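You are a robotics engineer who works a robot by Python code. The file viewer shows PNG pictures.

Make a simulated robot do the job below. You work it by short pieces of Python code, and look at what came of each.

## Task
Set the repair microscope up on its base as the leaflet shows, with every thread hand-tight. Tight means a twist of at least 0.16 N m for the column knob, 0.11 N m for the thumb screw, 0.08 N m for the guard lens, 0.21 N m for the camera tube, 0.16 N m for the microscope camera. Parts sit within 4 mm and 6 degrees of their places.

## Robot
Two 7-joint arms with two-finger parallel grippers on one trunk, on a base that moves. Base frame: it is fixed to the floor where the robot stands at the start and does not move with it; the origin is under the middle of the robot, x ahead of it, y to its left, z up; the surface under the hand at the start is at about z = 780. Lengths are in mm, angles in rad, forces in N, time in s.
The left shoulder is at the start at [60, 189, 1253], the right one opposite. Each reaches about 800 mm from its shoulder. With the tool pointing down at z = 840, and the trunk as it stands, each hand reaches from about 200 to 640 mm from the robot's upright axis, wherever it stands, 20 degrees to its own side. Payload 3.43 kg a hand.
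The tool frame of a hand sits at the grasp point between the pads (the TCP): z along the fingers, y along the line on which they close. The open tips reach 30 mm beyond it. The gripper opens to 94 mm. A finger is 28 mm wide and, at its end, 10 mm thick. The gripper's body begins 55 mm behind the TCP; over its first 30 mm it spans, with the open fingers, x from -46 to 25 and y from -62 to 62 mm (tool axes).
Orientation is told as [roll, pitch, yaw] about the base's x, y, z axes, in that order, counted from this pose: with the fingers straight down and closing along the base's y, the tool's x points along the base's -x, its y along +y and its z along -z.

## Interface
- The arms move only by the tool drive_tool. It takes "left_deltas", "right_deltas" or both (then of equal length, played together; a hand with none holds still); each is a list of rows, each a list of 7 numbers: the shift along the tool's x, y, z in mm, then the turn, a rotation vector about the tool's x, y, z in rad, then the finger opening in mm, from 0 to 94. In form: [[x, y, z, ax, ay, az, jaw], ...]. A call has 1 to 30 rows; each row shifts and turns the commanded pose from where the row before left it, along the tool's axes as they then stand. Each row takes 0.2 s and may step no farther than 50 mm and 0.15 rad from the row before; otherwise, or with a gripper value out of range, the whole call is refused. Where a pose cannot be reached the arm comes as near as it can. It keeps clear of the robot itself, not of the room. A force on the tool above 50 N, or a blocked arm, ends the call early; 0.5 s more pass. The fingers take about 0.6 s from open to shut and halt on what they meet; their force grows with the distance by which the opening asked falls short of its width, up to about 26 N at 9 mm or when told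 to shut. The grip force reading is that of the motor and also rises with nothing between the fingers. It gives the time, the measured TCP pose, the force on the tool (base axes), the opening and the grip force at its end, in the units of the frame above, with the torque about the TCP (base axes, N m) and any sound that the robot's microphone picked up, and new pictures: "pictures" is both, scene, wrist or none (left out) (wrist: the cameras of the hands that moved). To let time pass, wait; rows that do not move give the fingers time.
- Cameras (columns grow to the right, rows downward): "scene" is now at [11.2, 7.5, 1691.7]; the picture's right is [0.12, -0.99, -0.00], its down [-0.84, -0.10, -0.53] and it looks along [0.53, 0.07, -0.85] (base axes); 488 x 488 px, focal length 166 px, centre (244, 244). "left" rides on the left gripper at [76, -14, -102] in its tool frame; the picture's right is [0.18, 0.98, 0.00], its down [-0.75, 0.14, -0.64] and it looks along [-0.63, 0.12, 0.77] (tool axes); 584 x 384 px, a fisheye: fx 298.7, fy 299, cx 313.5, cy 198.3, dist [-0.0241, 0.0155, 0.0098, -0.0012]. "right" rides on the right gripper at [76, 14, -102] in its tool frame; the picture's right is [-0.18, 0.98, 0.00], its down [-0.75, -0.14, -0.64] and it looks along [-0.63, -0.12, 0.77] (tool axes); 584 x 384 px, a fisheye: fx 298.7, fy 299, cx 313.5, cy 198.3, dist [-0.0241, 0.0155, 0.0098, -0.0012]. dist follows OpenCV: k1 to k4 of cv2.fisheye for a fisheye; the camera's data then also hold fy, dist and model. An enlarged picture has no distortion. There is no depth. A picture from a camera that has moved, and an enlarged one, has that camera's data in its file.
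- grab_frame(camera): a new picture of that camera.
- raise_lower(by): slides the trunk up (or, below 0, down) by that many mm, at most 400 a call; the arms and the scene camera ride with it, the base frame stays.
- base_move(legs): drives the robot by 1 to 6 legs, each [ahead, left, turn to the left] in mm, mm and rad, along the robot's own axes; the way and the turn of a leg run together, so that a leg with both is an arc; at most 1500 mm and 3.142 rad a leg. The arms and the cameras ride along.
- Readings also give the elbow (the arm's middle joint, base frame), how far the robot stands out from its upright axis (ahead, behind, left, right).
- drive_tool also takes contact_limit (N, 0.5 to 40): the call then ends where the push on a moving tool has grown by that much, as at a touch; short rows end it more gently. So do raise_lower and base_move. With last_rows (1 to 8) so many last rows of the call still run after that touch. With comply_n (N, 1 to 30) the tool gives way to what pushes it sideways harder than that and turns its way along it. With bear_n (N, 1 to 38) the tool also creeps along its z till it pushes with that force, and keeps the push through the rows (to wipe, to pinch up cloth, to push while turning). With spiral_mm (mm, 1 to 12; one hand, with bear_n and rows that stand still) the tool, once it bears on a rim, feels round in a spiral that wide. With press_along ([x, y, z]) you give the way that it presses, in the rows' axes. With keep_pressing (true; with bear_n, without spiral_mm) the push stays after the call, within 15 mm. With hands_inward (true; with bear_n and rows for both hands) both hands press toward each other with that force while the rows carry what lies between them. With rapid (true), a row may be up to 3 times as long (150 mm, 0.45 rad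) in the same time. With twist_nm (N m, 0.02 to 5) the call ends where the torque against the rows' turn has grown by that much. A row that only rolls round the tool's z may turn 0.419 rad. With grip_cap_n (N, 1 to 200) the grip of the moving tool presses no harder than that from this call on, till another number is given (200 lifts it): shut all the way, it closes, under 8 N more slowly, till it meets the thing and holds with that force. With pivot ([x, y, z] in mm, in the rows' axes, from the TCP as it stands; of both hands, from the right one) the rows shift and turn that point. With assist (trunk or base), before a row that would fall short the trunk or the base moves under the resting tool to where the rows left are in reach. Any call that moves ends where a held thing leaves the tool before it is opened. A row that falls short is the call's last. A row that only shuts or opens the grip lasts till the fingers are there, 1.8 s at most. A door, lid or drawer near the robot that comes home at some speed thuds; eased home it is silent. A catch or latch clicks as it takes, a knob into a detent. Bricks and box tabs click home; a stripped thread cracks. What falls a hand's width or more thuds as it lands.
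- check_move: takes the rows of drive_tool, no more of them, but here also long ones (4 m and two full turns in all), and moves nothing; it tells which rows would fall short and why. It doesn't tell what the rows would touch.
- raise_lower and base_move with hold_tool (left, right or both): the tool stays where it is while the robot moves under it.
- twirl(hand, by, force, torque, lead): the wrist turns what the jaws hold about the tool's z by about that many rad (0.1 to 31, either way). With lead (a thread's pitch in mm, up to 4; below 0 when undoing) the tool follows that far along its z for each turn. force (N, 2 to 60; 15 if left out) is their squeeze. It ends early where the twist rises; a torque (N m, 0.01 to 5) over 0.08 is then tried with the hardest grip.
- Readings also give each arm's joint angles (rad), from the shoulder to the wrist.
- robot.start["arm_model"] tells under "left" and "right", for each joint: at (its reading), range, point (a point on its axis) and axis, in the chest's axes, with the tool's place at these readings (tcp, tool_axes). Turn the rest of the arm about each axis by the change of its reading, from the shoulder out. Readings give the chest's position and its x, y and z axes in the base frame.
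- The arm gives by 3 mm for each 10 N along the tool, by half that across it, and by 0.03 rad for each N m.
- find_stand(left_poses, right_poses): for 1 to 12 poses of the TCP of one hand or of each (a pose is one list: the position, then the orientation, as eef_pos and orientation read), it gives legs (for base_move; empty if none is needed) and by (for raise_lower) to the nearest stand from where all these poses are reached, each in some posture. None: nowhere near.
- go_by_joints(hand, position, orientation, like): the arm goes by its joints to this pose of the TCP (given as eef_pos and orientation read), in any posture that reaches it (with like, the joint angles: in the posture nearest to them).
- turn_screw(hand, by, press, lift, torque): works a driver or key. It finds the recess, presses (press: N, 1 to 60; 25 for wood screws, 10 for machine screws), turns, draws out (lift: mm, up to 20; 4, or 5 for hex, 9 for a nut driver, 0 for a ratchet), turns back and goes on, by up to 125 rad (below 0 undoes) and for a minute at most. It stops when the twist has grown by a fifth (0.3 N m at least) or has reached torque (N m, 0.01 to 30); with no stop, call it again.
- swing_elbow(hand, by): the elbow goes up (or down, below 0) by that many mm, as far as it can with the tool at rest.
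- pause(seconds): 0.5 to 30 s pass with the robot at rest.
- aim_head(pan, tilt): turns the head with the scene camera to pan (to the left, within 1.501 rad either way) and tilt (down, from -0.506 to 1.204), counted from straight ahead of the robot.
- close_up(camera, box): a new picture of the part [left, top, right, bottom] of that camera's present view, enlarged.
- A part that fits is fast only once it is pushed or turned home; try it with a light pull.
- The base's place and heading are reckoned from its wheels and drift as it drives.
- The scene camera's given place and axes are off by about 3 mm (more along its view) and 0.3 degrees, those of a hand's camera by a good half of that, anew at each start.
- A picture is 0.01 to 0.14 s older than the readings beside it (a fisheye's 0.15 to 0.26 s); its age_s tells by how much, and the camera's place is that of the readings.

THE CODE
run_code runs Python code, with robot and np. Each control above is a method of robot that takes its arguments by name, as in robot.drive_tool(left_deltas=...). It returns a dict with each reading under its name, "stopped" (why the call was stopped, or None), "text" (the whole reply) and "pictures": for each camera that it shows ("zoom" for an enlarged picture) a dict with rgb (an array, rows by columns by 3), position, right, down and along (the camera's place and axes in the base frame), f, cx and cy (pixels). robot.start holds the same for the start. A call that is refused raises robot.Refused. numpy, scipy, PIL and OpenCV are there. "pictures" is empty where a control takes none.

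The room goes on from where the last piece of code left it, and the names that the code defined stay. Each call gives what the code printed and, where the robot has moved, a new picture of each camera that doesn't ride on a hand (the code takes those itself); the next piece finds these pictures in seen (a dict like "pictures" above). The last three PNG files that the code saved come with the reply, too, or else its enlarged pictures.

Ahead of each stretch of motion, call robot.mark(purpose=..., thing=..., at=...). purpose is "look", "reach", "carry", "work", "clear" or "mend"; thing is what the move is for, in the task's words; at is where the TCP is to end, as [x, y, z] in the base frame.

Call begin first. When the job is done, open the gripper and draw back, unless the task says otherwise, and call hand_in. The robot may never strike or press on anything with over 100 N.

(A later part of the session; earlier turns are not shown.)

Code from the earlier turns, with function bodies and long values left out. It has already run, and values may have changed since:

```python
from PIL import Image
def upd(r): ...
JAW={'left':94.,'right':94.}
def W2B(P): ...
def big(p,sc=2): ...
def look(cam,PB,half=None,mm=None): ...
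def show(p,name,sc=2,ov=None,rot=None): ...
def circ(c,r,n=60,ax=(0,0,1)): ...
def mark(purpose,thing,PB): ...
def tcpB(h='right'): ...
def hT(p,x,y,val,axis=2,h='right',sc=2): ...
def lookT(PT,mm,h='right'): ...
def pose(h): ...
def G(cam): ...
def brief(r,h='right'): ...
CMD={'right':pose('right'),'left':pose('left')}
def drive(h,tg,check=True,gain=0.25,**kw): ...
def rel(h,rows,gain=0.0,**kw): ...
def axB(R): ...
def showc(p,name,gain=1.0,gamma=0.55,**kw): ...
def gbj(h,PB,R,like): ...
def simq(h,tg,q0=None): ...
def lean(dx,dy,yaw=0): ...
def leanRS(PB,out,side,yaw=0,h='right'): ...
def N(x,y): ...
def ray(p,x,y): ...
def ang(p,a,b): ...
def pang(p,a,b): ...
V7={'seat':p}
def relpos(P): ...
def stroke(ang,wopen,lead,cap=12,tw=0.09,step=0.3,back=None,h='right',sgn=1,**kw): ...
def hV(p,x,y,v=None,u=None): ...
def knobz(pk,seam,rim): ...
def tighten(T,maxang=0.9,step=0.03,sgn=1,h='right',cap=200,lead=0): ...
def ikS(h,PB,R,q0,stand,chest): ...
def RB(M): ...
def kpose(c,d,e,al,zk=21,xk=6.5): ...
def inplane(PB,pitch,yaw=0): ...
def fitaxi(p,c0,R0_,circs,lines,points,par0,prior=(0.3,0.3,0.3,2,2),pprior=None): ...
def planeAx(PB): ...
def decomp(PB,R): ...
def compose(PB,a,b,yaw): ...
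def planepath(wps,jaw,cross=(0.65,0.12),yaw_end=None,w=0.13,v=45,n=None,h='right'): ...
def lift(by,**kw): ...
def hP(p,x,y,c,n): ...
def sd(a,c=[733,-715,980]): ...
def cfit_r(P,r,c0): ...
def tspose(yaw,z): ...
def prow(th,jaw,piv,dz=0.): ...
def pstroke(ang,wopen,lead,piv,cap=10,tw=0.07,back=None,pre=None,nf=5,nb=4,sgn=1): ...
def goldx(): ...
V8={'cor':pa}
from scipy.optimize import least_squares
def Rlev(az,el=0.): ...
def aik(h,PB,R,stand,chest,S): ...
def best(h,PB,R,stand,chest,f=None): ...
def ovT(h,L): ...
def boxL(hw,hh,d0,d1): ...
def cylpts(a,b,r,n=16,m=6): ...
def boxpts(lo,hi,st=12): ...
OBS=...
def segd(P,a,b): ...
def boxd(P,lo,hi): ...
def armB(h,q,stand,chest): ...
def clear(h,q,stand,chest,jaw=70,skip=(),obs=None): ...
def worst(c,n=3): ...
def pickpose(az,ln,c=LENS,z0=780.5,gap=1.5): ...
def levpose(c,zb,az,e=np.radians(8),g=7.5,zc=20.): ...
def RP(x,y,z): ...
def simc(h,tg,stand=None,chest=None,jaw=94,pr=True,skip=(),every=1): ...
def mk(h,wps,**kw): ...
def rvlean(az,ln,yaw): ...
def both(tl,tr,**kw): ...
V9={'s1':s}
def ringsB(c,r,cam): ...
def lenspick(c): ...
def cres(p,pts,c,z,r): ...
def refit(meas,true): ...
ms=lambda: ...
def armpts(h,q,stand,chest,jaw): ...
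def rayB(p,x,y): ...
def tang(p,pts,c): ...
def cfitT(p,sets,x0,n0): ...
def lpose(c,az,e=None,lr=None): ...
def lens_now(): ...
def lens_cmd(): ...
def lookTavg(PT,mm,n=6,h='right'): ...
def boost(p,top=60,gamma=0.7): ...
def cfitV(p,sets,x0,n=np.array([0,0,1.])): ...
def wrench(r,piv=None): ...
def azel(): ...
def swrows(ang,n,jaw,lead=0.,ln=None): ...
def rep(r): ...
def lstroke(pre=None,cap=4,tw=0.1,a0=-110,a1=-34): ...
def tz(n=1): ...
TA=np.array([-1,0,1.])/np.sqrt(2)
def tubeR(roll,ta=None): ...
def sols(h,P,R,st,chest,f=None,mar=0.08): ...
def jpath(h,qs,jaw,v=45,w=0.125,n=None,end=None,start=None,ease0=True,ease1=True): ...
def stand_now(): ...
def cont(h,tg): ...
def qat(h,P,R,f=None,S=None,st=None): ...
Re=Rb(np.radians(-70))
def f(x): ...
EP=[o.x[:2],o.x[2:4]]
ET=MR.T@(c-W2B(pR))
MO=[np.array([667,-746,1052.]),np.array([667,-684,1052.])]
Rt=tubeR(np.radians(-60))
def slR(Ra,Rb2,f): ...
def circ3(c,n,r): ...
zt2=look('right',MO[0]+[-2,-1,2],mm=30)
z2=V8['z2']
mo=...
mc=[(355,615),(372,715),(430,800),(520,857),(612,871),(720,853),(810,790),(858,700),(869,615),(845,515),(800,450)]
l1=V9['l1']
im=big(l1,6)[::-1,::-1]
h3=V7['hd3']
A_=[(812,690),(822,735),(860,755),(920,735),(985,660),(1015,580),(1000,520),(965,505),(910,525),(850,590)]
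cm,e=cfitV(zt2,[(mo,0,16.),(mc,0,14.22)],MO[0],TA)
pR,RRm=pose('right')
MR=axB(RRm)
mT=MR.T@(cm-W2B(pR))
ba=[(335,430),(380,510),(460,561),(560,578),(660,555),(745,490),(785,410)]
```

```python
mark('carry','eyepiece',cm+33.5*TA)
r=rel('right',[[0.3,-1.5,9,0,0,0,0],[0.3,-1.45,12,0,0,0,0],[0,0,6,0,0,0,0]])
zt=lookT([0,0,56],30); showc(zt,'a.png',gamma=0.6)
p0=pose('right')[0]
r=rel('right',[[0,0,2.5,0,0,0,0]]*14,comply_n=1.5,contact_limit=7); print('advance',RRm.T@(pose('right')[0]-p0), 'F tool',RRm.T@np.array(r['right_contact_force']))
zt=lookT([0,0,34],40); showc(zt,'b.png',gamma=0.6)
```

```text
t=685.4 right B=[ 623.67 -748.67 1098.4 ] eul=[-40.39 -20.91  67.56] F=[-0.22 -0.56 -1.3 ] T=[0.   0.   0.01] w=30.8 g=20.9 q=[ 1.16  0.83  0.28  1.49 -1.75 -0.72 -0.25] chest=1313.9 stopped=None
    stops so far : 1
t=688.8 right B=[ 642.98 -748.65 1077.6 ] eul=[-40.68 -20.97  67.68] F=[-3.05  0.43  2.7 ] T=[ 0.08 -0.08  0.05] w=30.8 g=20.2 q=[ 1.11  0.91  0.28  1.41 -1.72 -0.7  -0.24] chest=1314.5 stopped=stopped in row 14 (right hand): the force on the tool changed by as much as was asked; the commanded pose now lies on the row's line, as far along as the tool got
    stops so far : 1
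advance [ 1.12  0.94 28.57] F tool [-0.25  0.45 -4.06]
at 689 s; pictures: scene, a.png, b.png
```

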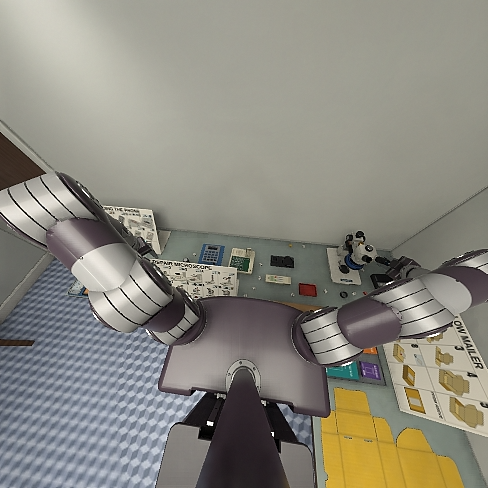

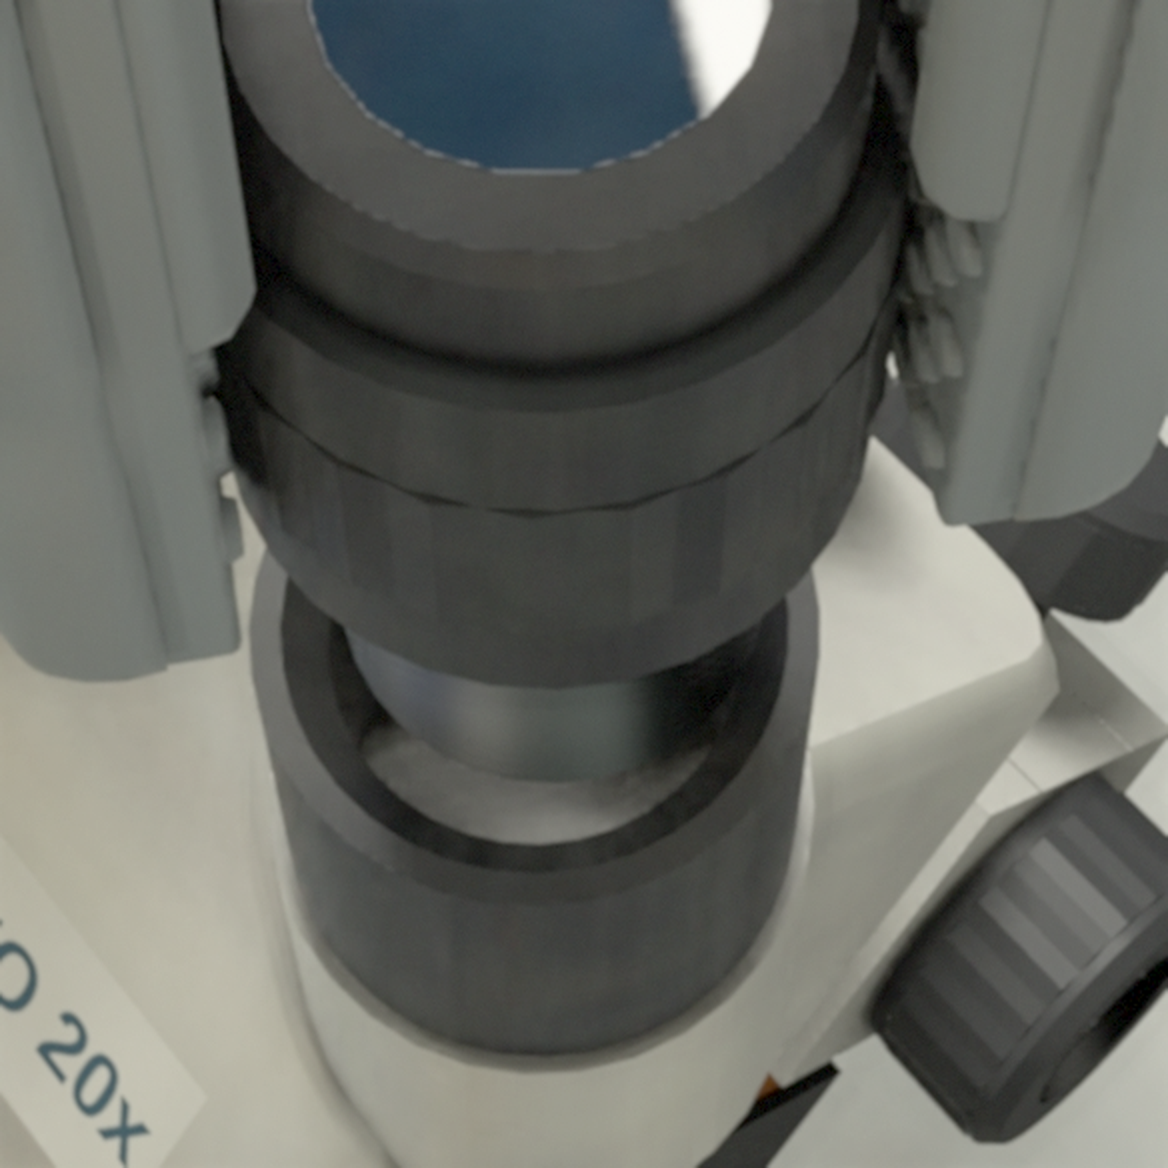

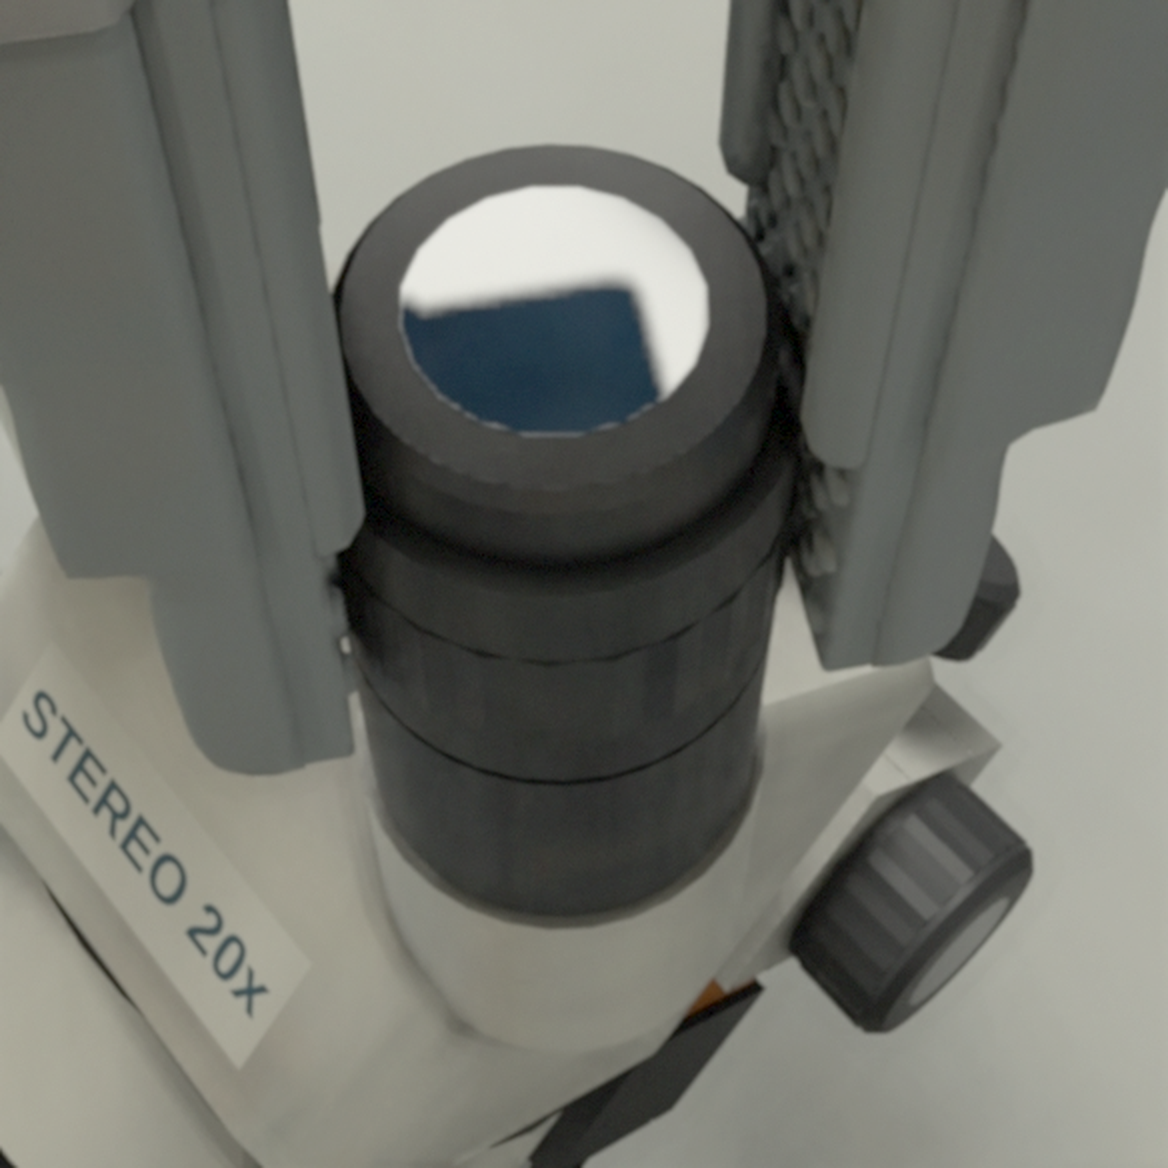

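```python
mark('work','eyepiece',tcpB('right'))
def ft(r):
    return np.round(pose('right')[1].T@np.array(r.get('right_mean force') or r['right_contact_force']),1)
p0=pose('right')[0]
r=rel('right',[[0,0,0.8,0,0,0,0]]*4+[[0]*7]*2); print('adv',RRm.T@(pose('right')[0]-p0),ft(r))
r=rel('right',[[0,0,-1.6,0,0,0,0]]*4+[[0]*7]*2); print('adv',RRm.T@(pose('right')[0]-p0),ft(r))
zt=lookT([0,0,34],40); showc(zt,'b.png',gamma=0.6)
```

```text
t=690.1 right B=[ 642.82 -748.8  1077.3 ] eul=[-40.79 -21.08  67.68] F=[-4.51  1.1   4.4 ] T=[ 0.08 -0.09  0.05] w=30.8 g=20.2 q=[ 1.11  0.92  0.28  1.41 -1.72 -0.7  -0.24] chest=1314.0 stopped=None
    left_mean force : [0.22, 0.39, -0.13]
    right_mean force : [-5.28, -1.47, 4.95]
    stops so far : 1
adv [-0.01 -0.41  1.76] [-0.3  0.6 -7.4]
t=691.4 right B=[ 643.39 -748.7  1079.2 ] eul=[-40.57 -20.86  67.45] F=[-0.07 -0.72 -0.9 ] T=[ 0.04  0.06 -0.01] w=30.8 g=20.3 q=[ 1.11  0.9   0.28  1.42 -1.72 -0.69 -0.25] chest=1314.4 stopped=None
    left_mean force : [0.2, 0.08, -0.37]
    right_mean force : [-0.15, 0.56, -1.06]
    stops so far : 1
adv [-0.36 -0.72 -2.09] [-0.1  0.9  0.8]
at 691 s; pictures: scene, b.png
```

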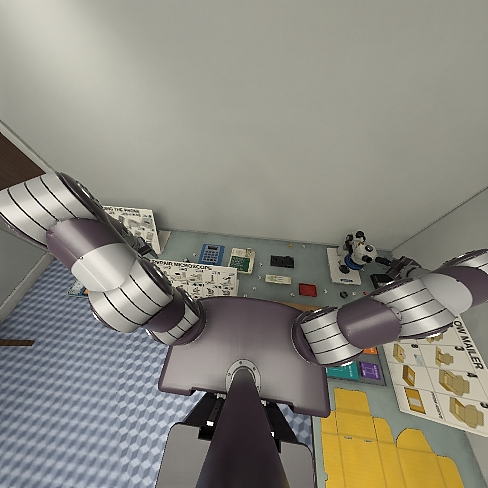

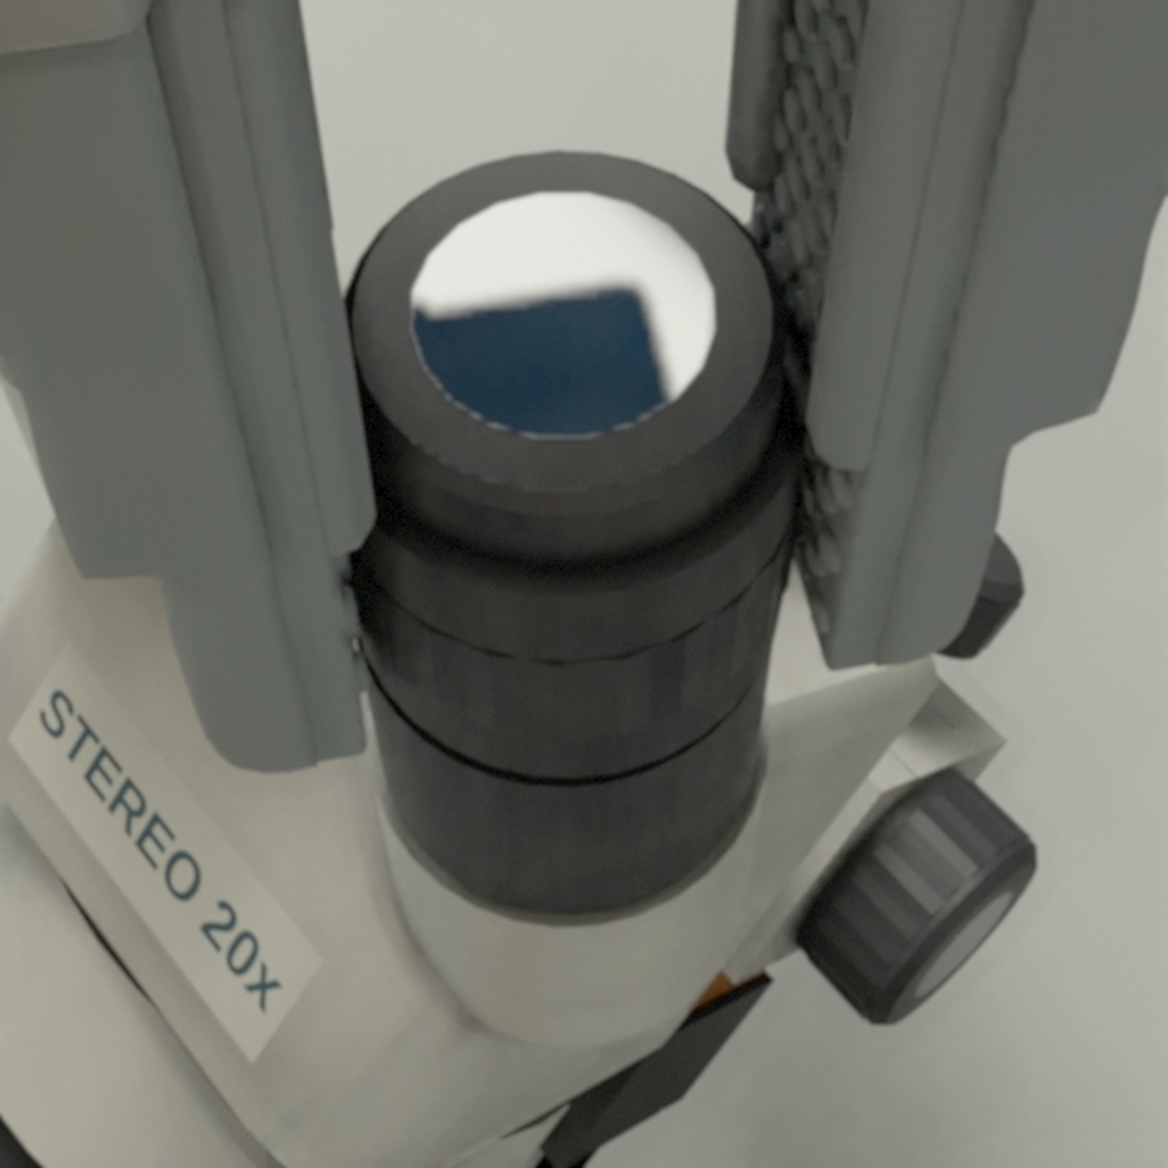

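```python
r=rel('right',[[0,0,1.5,0,0,0,0]]*4+[[0,0,0.8,0,0,0,0]]*4+[[0]*7]*2); print('adv',RRm.T@(pose('right')[0]-p0),ft(r))
zt=lookT([0,0,34],40); showc(zt,'b.png',gamma=0.6)
```

```text
(off commanded by [-3.15 -0.4   3.68] )
t=693.5 right B=[ 644.42 -749.1  1076.2 ] eul=[-40.91 -21.08  67.73] F=[-8.55 -0.76  8.1 ] T=[ 0.08 -0.1   0.08] w=30.8 g=20.1 q=[ 1.11  0.92  0.28  1.41 -1.71 -0.7  -0.25] chest=1315.2 stopped=None
    left_mean force : [-0.51, -0.49, 0.12]
    right_mean force : [-7.68, -3.42, 8.26]
    stops so far : 1
adv [ 0.14 -0.51  1.17] [  0.4  -0.1 -11.8]
at 694 s; pictures: scene, b.png
```

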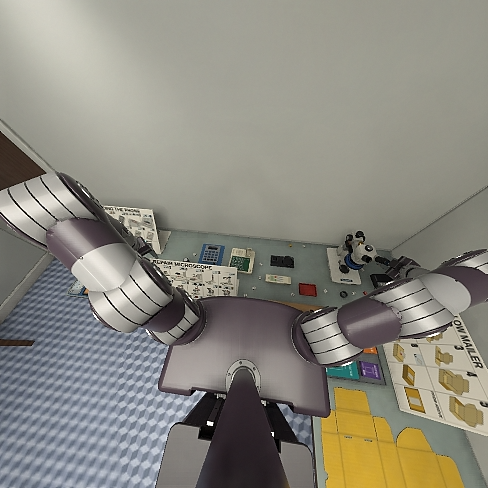

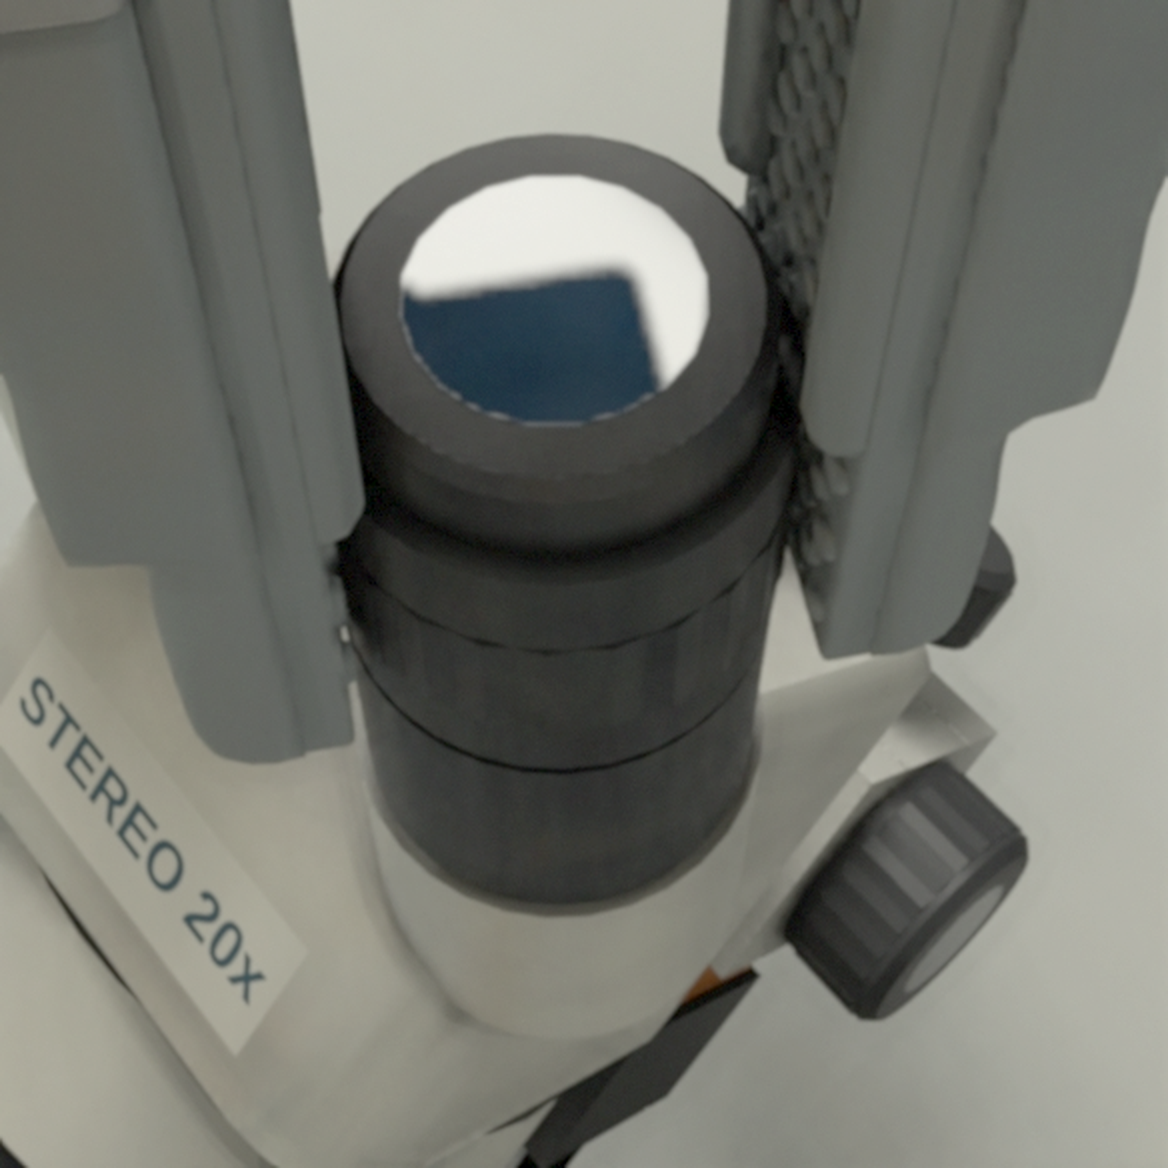

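```python
mark('clear','eyepiece',np.r_[EP[1],885])
r=upd(robot.drive_tool(right_deltas=[[0,0,-4.5,0,0,0,0],[0,0,0,0,0,0,46]])); JAW['right']=46; CMD['right']=pose('right'); brief(r)
M1=W2B(pose('right')[0])+axB(pose('right')[1])@ET; print('mouth R',M1)
Pg=np.r_[EP[1],842.]; Pa=tcpB('right')+50*TA
mark('reach','eyepiece',Pg)
tg=mk('right',[(Pa,CMD['right'][1],46),(Pa+[-45,50,-20],slR(Re,Rt,0.8),46),(Pg+[12,-18,110],slR(Re,Rt,0.15),46),(Pg+[0,0,50],Re,46)],blend=25)
OBS['ep1']=cylpts(M1,M1+32*TA,16); Q=simc('right',tg,every=2)
r=drive('right',tg); brief(r)
ze=look('right',np.r_[EP[1],828],mm=45); showc(ze,'a.png',gamma=0.7,ov=[circ(np.r_[EP[1],838.8],9.58),circ(np.r_[EP[1],806.7],16.2)])
```

```text
t=694.5 right B=[ 646.36 -749.64 1075.2 ] eul=[-40.91 -21.08  67.73] F=[0.27 0.97 0.2 ] T=[ 0.01  0.06 -0.03] w=46.0 g=0.1 q=[ 1.11  0.92  0.28  1.41 -1.71 -0.7  -0.26] chest=1315.4 stopped=None
    stops so far : 1
mouth R [ 669.72 -749.04 1051.49]
0 [ 630. -749. 1091.] [ 1.14  0.87  0.28  1.45 -1.74 -0.71 -0.25] [0.] [('ep1', 4, 't1'), ('tubes', 20, 't1')]
2 [ 593. -729. 1103.] [ 1.17  0.71  0.36  1.64 -1.6  -0.64 -0.27] [0.] [('ep1', 25, 't2'), ('tubes', 54, 't2')]
4 [ 568. -700. 1091.] [ 1.16  0.58  0.48  1.78 -1.32 -0.55 -0.33] [0.] [('ep1', 37, 't2'), ('tubes', 64, 't2')]
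6 [ 549. -676. 1068.] [ 1.11  0.51  0.6   1.83 -1.   -0.48 -0.38] [0.] [('ep1', 59, 't2'), ('tubes', 73, 't2')]
8 [ 532. -652. 1043.] [ 1.06  0.47  0.71  1.84 -0.68 -0.43 -0.4 ] [0.] [('tubes', 95, 't2'), ('ep1', 97, 't2')]
10 [ 514. -628. 1019.] [ 1.01  0.46  0.8   1.85 -0.4  -0.4  -0.38] [0.] [('tubes', 128, 't2'), ('ep1', 131, 'hous')]
12 [ 497. -604.  994.] [ 0.96  0.49  0.84  1.84 -0.18 -0.36 -0.31] [0.] [('eyep', 122, 't1'), ('tubes', 145, 'hous')]
14 [ 479. -580.  970.] [ 0.92  0.55  0.86  1.83 -0.02 -0.32 -0.18] [0.] [('eyep', 94, 't1'), ('tray', 146, 't1')]
16 [ 464. -558.  940.] [ 0.9   0.65  0.87  1.77  0.05 -0.27  0.01] [0.] [('eyep', 63, 't2'), ('tray', 121, 't1')]
18 [ 456. -546.  900.] [ 0.91  0.8   0.87  1.65  0.03 -0.19  0.25] [0.] [('eyep', 24, 't2'), ('tray', 89, 't1')]
19 [ 455. -544.  892.] [ 0.91  0.83  0.87  1.62  0.01 -0.18  0.31] [0.] [('eyep', 16, 't2'), ('table', 81, 't1')]
t=699.4 right B=[ 455.14 -544.87  892.3 ] eul=[ -0.17   0.06 -69.95] F=[0.39 0.17 0.5 ] T=[-0.03  0.01  0.  ] w=46.0 g=0.0 q=[ 0.91  0.81  0.89  1.62  0.02 -0.17  0.29] chest=1315.5 stopped=None
    stops so far : 1
at 699 s; pictures: scene, a.png
```

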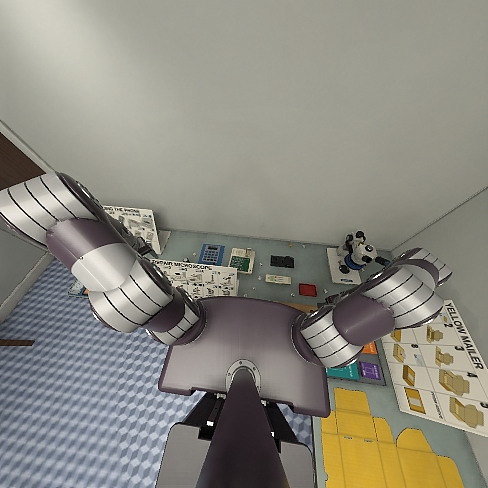

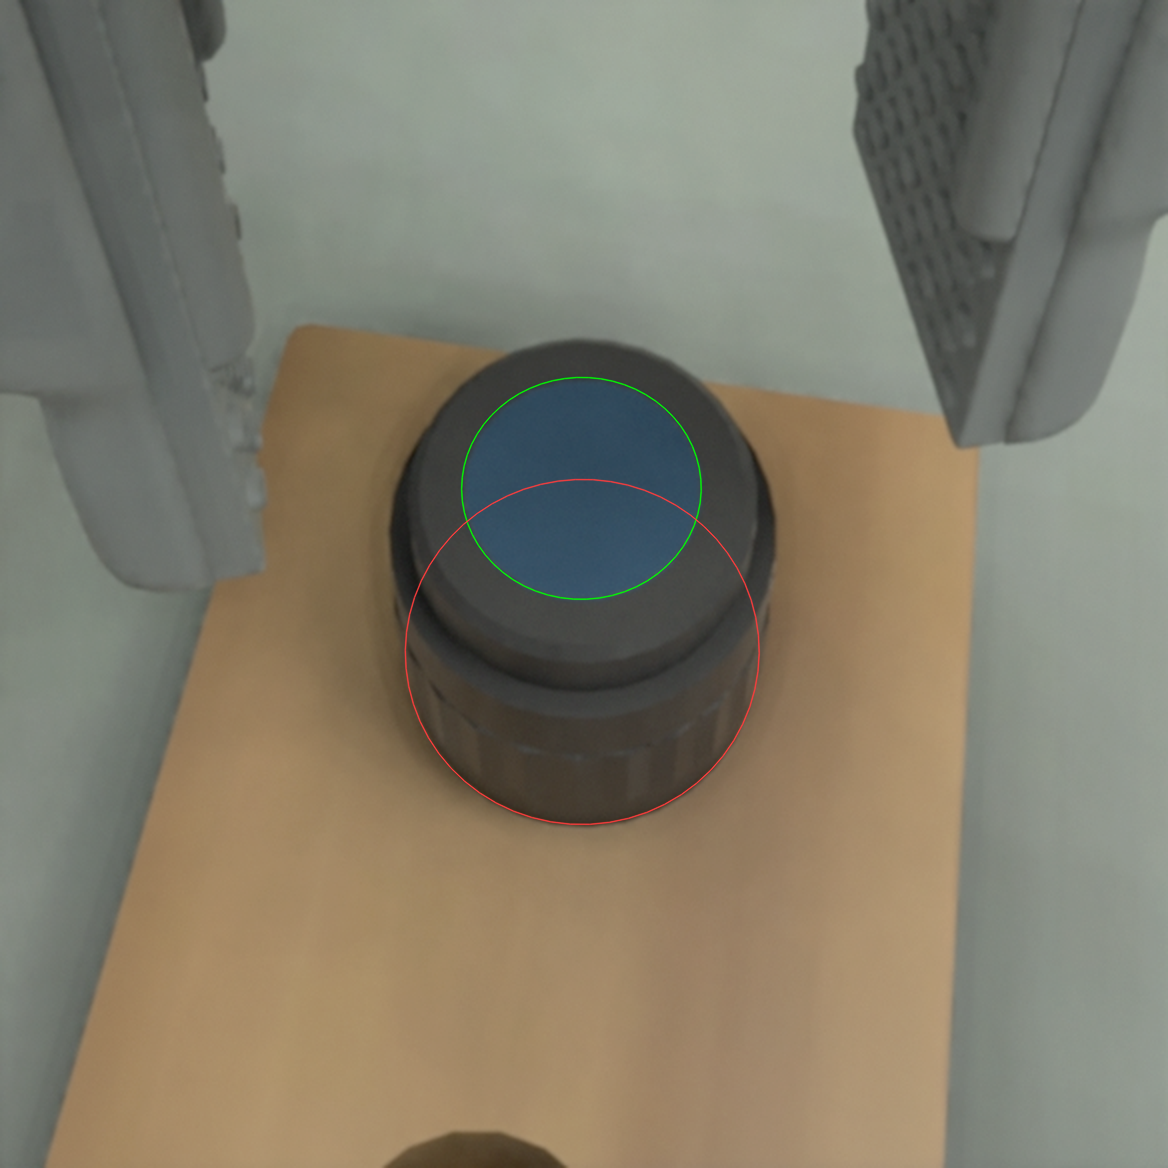

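```python
r=drive('right',mk('right',[(Pg,Re,46)],v=22)); brief(r)
r=rel('right',[[0,0,0,0,0,0,0]],grip_cap_n=22)
MO=[np.array([668,-749,1053.]),np.array([668,-687,1053.])]
mark('carry','eyepiece',MO[1]+33.5*TA)
r=drive('right',mk('right',[(Pg+[0,0,36],Re,0)],v=14),contact_limit=8); brief(r)
assert r['stopped'] is None and r['right_width']>28
Ppre=MO[1]+(56+35)*TA
tg=mk('right',[(tcpB('right')+[15,-15,60],slR(Re,Rt,0.18),0),(Ppre+[-40,35,-25],slR(Re,Rt,0.8),0),(Ppre,Rt,0)],blend=50); Q=simc('right',[(a,b,32) for a,b,_ in tg],every=3); print(Q[:,5].max())
r=drive('right',tg); brief(r)
zt2=look('right',MO[1]+[-2,-1,2],mm=34); showc(zt2,'a.png',gamma=0.6,ov=[circ3(MO[1],TA,16)]); V9['tubeC']=zt2
show(G('right'),'b.png')
```

```text
t=700.7 right B=[ 454.29 -545.4   843.3 ] eul=[ -0.29   0.   -69.95] F=[0.67 0.06 0.  ] T=[0.01 0.02 0.01] w=46.0 g=0.0 q=[ 0.92  0.99  0.89  1.46  0.02 -0.19  0.29] chest=1314.5 stopped=None
    stops so far : 1
t=701.6 right B=[ 454.46 -545.79  843.  ] eul=[ -0.29   0.   -69.95] F=[ 1.95 -2.15  2.6 ] T=[-0.04  0.04  0.  ] w=31.0 g=20.3 q=[ 0.92  0.99  0.89  1.46  0.02 -0.2   0.29] chest=1314.5 stopped=None
    left_mean force : [0.12, 0.15, 0.17]
    right_mean force : [0.97, 0.17, 0.0]
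    stops so far : 1
t=703.5 right B=[ 454.66 -545.55  878.3 ] eul=[ -0.29   0.   -69.83] F=[ 0.24  0.34 -0.4 ] T=[-0.01 -0.01  0.05] w=30.9 g=19.8 q=[ 0.91  0.86  0.89  1.57  0.02 -0.18  0.29] chest=1314.5 stopped=None
    stops so far : 1
0 [ 457. -546.  888.] [ 0.91  0.82  0.9   1.6   0.03 -0.21  0.22] [0.] [('eyep', 11, 't2'), ('table', 77, 't2')]
3 [ 473. -563.  942.] [ 0.9   0.61  0.92  1.77  0.02 -0.35 -0.12] [0.] [('eyep', 64, 't1'), ('tray', 124, 't1')]
6 [ 498. -588.  985.] [ 0.93  0.48  0.91  1.84 -0.16 -0.43 -0.35] [0.] [('eyep', 111, 't1'), ('tubes', 153, 'hous')]
9 [ 524. -613. 1028.] [ 1.    0.4   0.86  1.87 -0.46 -0.48 -0.49] [0.] [('tubes', 115, 't2'), ('ep1', 136, 'hous')]
12 [ 550. -639. 1070.] [ 1.07  0.39  0.74  1.88 -0.88 -0.52 -0.51] [0.] [('tubes', 74, 't2'), ('ep1', 90, 't2')]
15 [ 580. -666. 1102.] [ 1.12  0.48  0.57  1.81 -1.31 -0.61 -0.48] [0.] [('ep1', 54, 't2'), ('tubes', 64, 't2')]
18 [ 604. -687. 1117.] [ 1.14  0.58  0.47  1.69 -1.58 -0.7  -0.46] [0.] [('ep1', 38, 't2'), ('tubes', 58, 't1')]
-0.20871659076935925
t=707.8 right B=[ 601.88 -688.42 1118.1 ] eul=[-40.91 -20.74  67.85] F=[0.48 0.14 0.1 ] T=[-0.02  0.05 -0.02] w=30.9 g=19.4 q=[ 1.14  0.57  0.47  1.69 -1.58 -0.7  -0.46] chest=1314.5 stopped=None
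    stops so far : 1
at 708 s; pictures: scene, a.png, b.png
```

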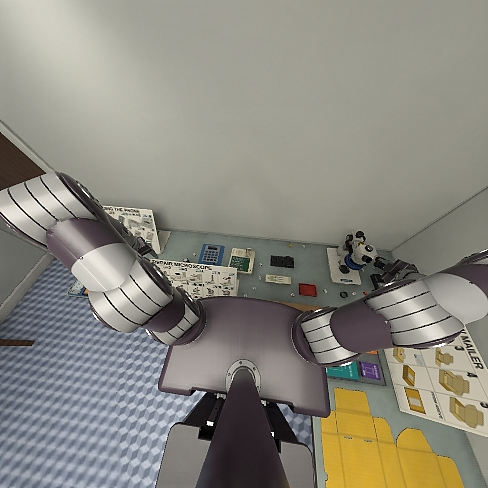

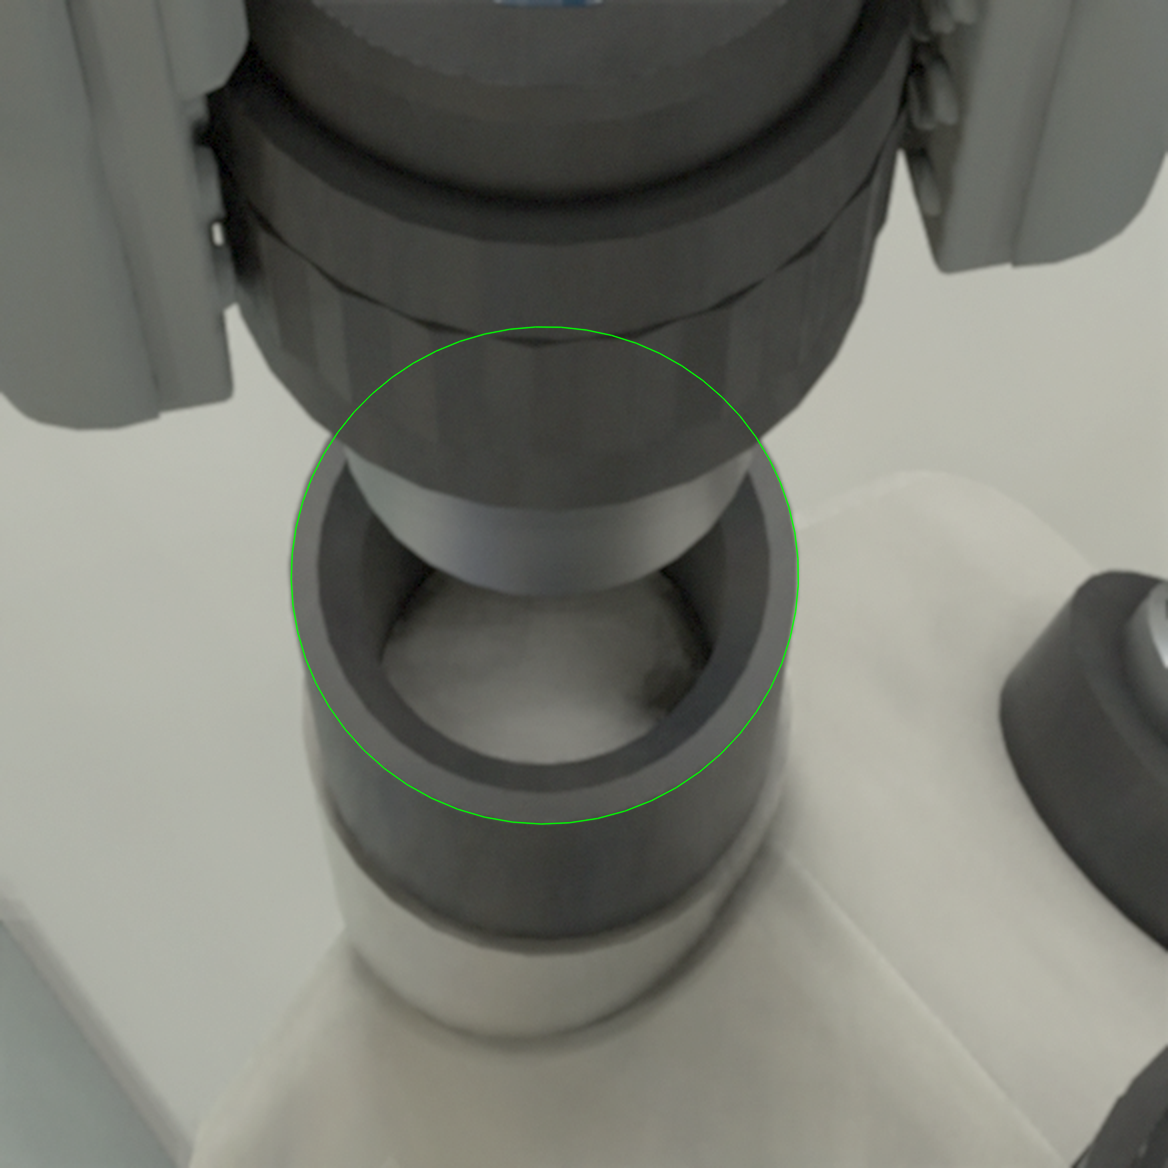

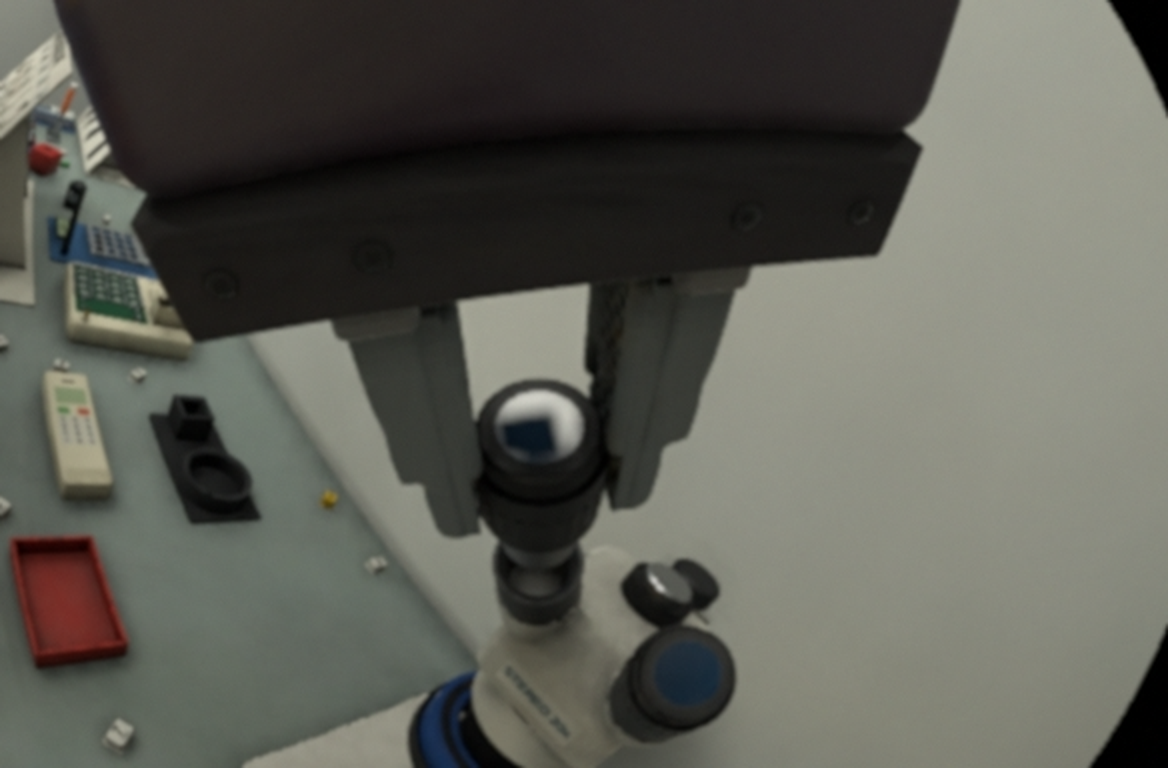

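```python
pR,RRm=pose('right'); MR=axB(RRm); n0=-MR[:,2]
zh=lookT([0,0,25],34); showc(zh,'a.png',gamma=0.6)
print('mouth',MR.T@(MO[1]-W2B(pR)))
bb=[(270,370),(345,446),(450,497),(550,511),(680,484),(790,410),(850,325)]; ba=[(347,465),(385,527),(460,578),(550,597),(650,573),(720,520),(750,465)]
for zz in (34,35,36,37):
    P_=np.array([hT(zt2,x,y,zz) for x,y in bb]); o=least_squares(lambda c:np.linalg.norm(P_[:,:2]-c,axis=1)-16.2,[0,0])
    P2=np.array([hT(zt2,x,y,zz+22.5) for x,y in ba]); o2=least_squares(lambda c:np.linalg.norm(P2[:,:2]-c,axis=1)-11.4,[0,0]); print(zz,o.x,np.abs(o.fun).max(),o2.x,np.abs(o2.fun).max())
```

```text
mouth [-0.55 -0.04 92.08]
34 [3.77 0.44] 0.22919036021893469 [4.03 0.41] 0.10840585944143477
35 [3.39 0.36] 0.1882661921135309 [3.67 0.34] 0.12185385139735061
36 [3.01 0.28] 0.14652755805653328 [3.31 0.28] 0.16135830545185925
37 [2.62 0.2 ] 0.10397323560364669 [2.95 0.21] 0.20150494649034556
at 708 s; pictures: a.png
```

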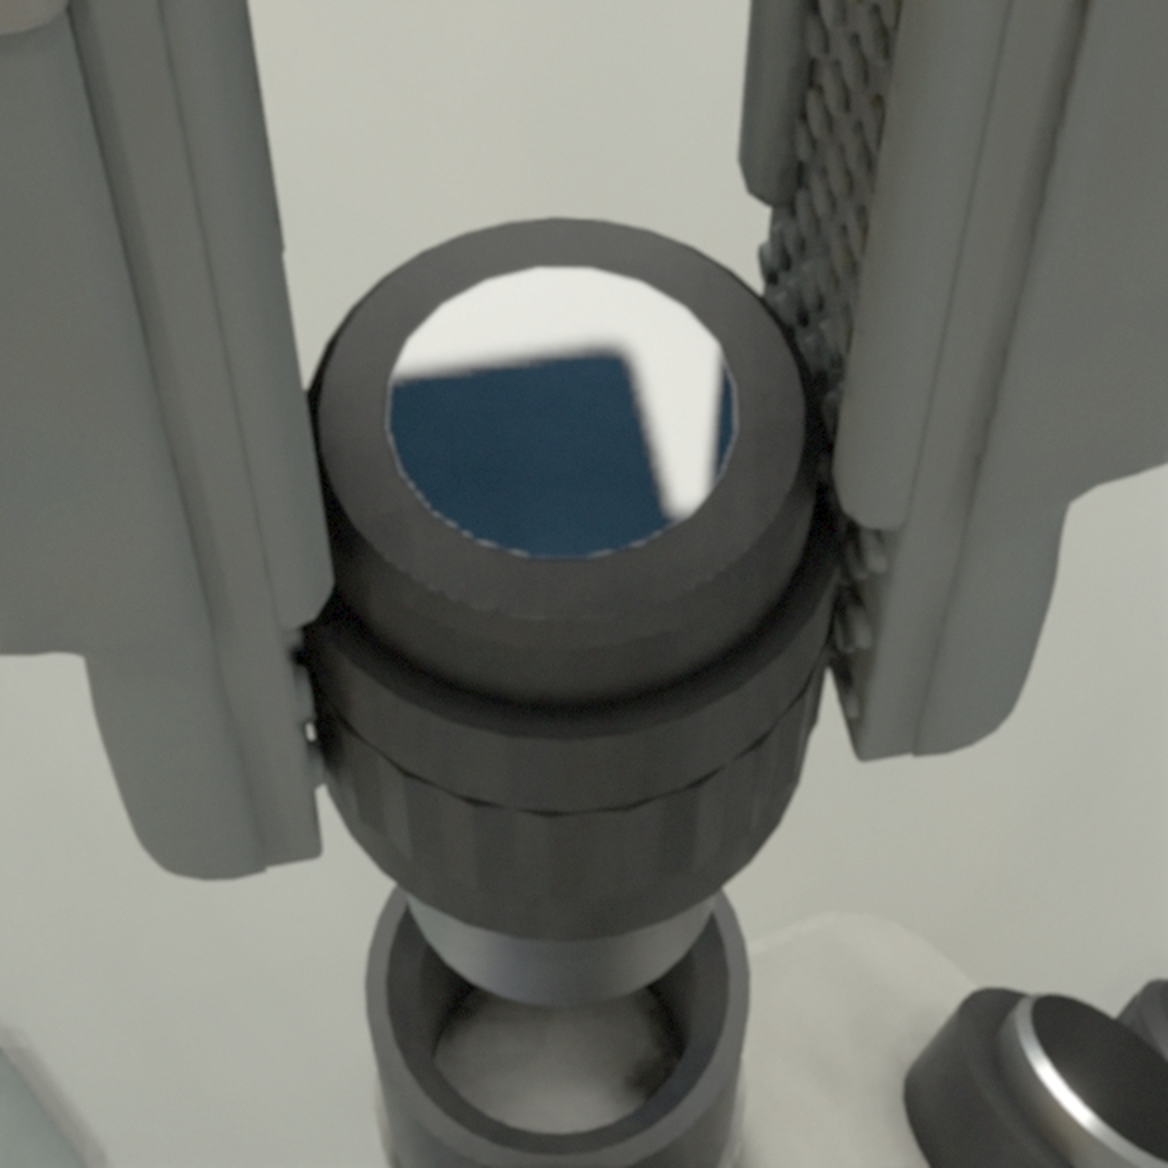

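```python
c,e=cfitV(zh,[([(386,410),(740,410),(563,266),(563,558),(440,305),(688,305),(437,513),(690,513)],32.1,9.58),([(560,217),(400,270),(720,268)],31.3,14.12)],W2B(pR)+MR@[2,0,36],n0); top=MR.T@(c-W2B(pR)); print('shoulder from top circles',top,e)
assert abs(top[0]-3.0)<1.3
mark('carry','eyepiece',MO[1]+36*TA)
r=rel('right',[[-1.8,-0.15,9,0,0,0,0],[-1.8,-0.15,12,0,0,0,0],[0,0,7,0,0,0,0]])
p0=pose('right')[0]
r=rel('right',[[0,0,2.5,0,0,0,0]]*15,comply_n=1.5,contact_limit=8); print('advance',RRm.T@(pose('right')[0]-p0), 'F tool',RRm.T@np.array(r['right_contact_force']))
zt=lookT([0,0,34],40); showc(zt,'b.png',gamma=0.6)
zs=look('scene',[576,-688,790],mm=60); show(zs,'c.png')
```

```text
shoulder from top circles [ 1.92 -0.2  37.2 ] 0.38010756022388575
t=709.0 right B=[ 625.42 -684.68 1097.4 ] eul=[-40.91 -20.74  67.68] F=[-0.03 -0.63 -0.4 ] T=[-0.03  0.    0.  ] w=30.9 g=20.5 q=[ 1.09  0.63  0.49  1.64 -1.51 -0.68 -0.49] chest=1314.5 stopped=None
    stops so far : 1
t=712.1 right B=[ 642.04 -684.15 1079.3 ] eul=[-40.97 -20.68  67.73] F=[-4.13  0.42  1.3 ] T=[0.07 0.02 0.04] w=30.9 g=20.6 q=[ 1.04  0.69  0.5   1.57 -1.46 -0.66 -0.5 ] chest=1314.5 stopped=stopped in row 14 (right hand): the force on the tool changed by as much as was asked; the commanded pose now lies on the row's line, as far along as the tool got
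    stops so far : 1
advance [-0.16  1.63 25.4 ] F tool [ 0.63  1.94 -3.84]
at 712 s; pictures: scene, b.png, c.png
```

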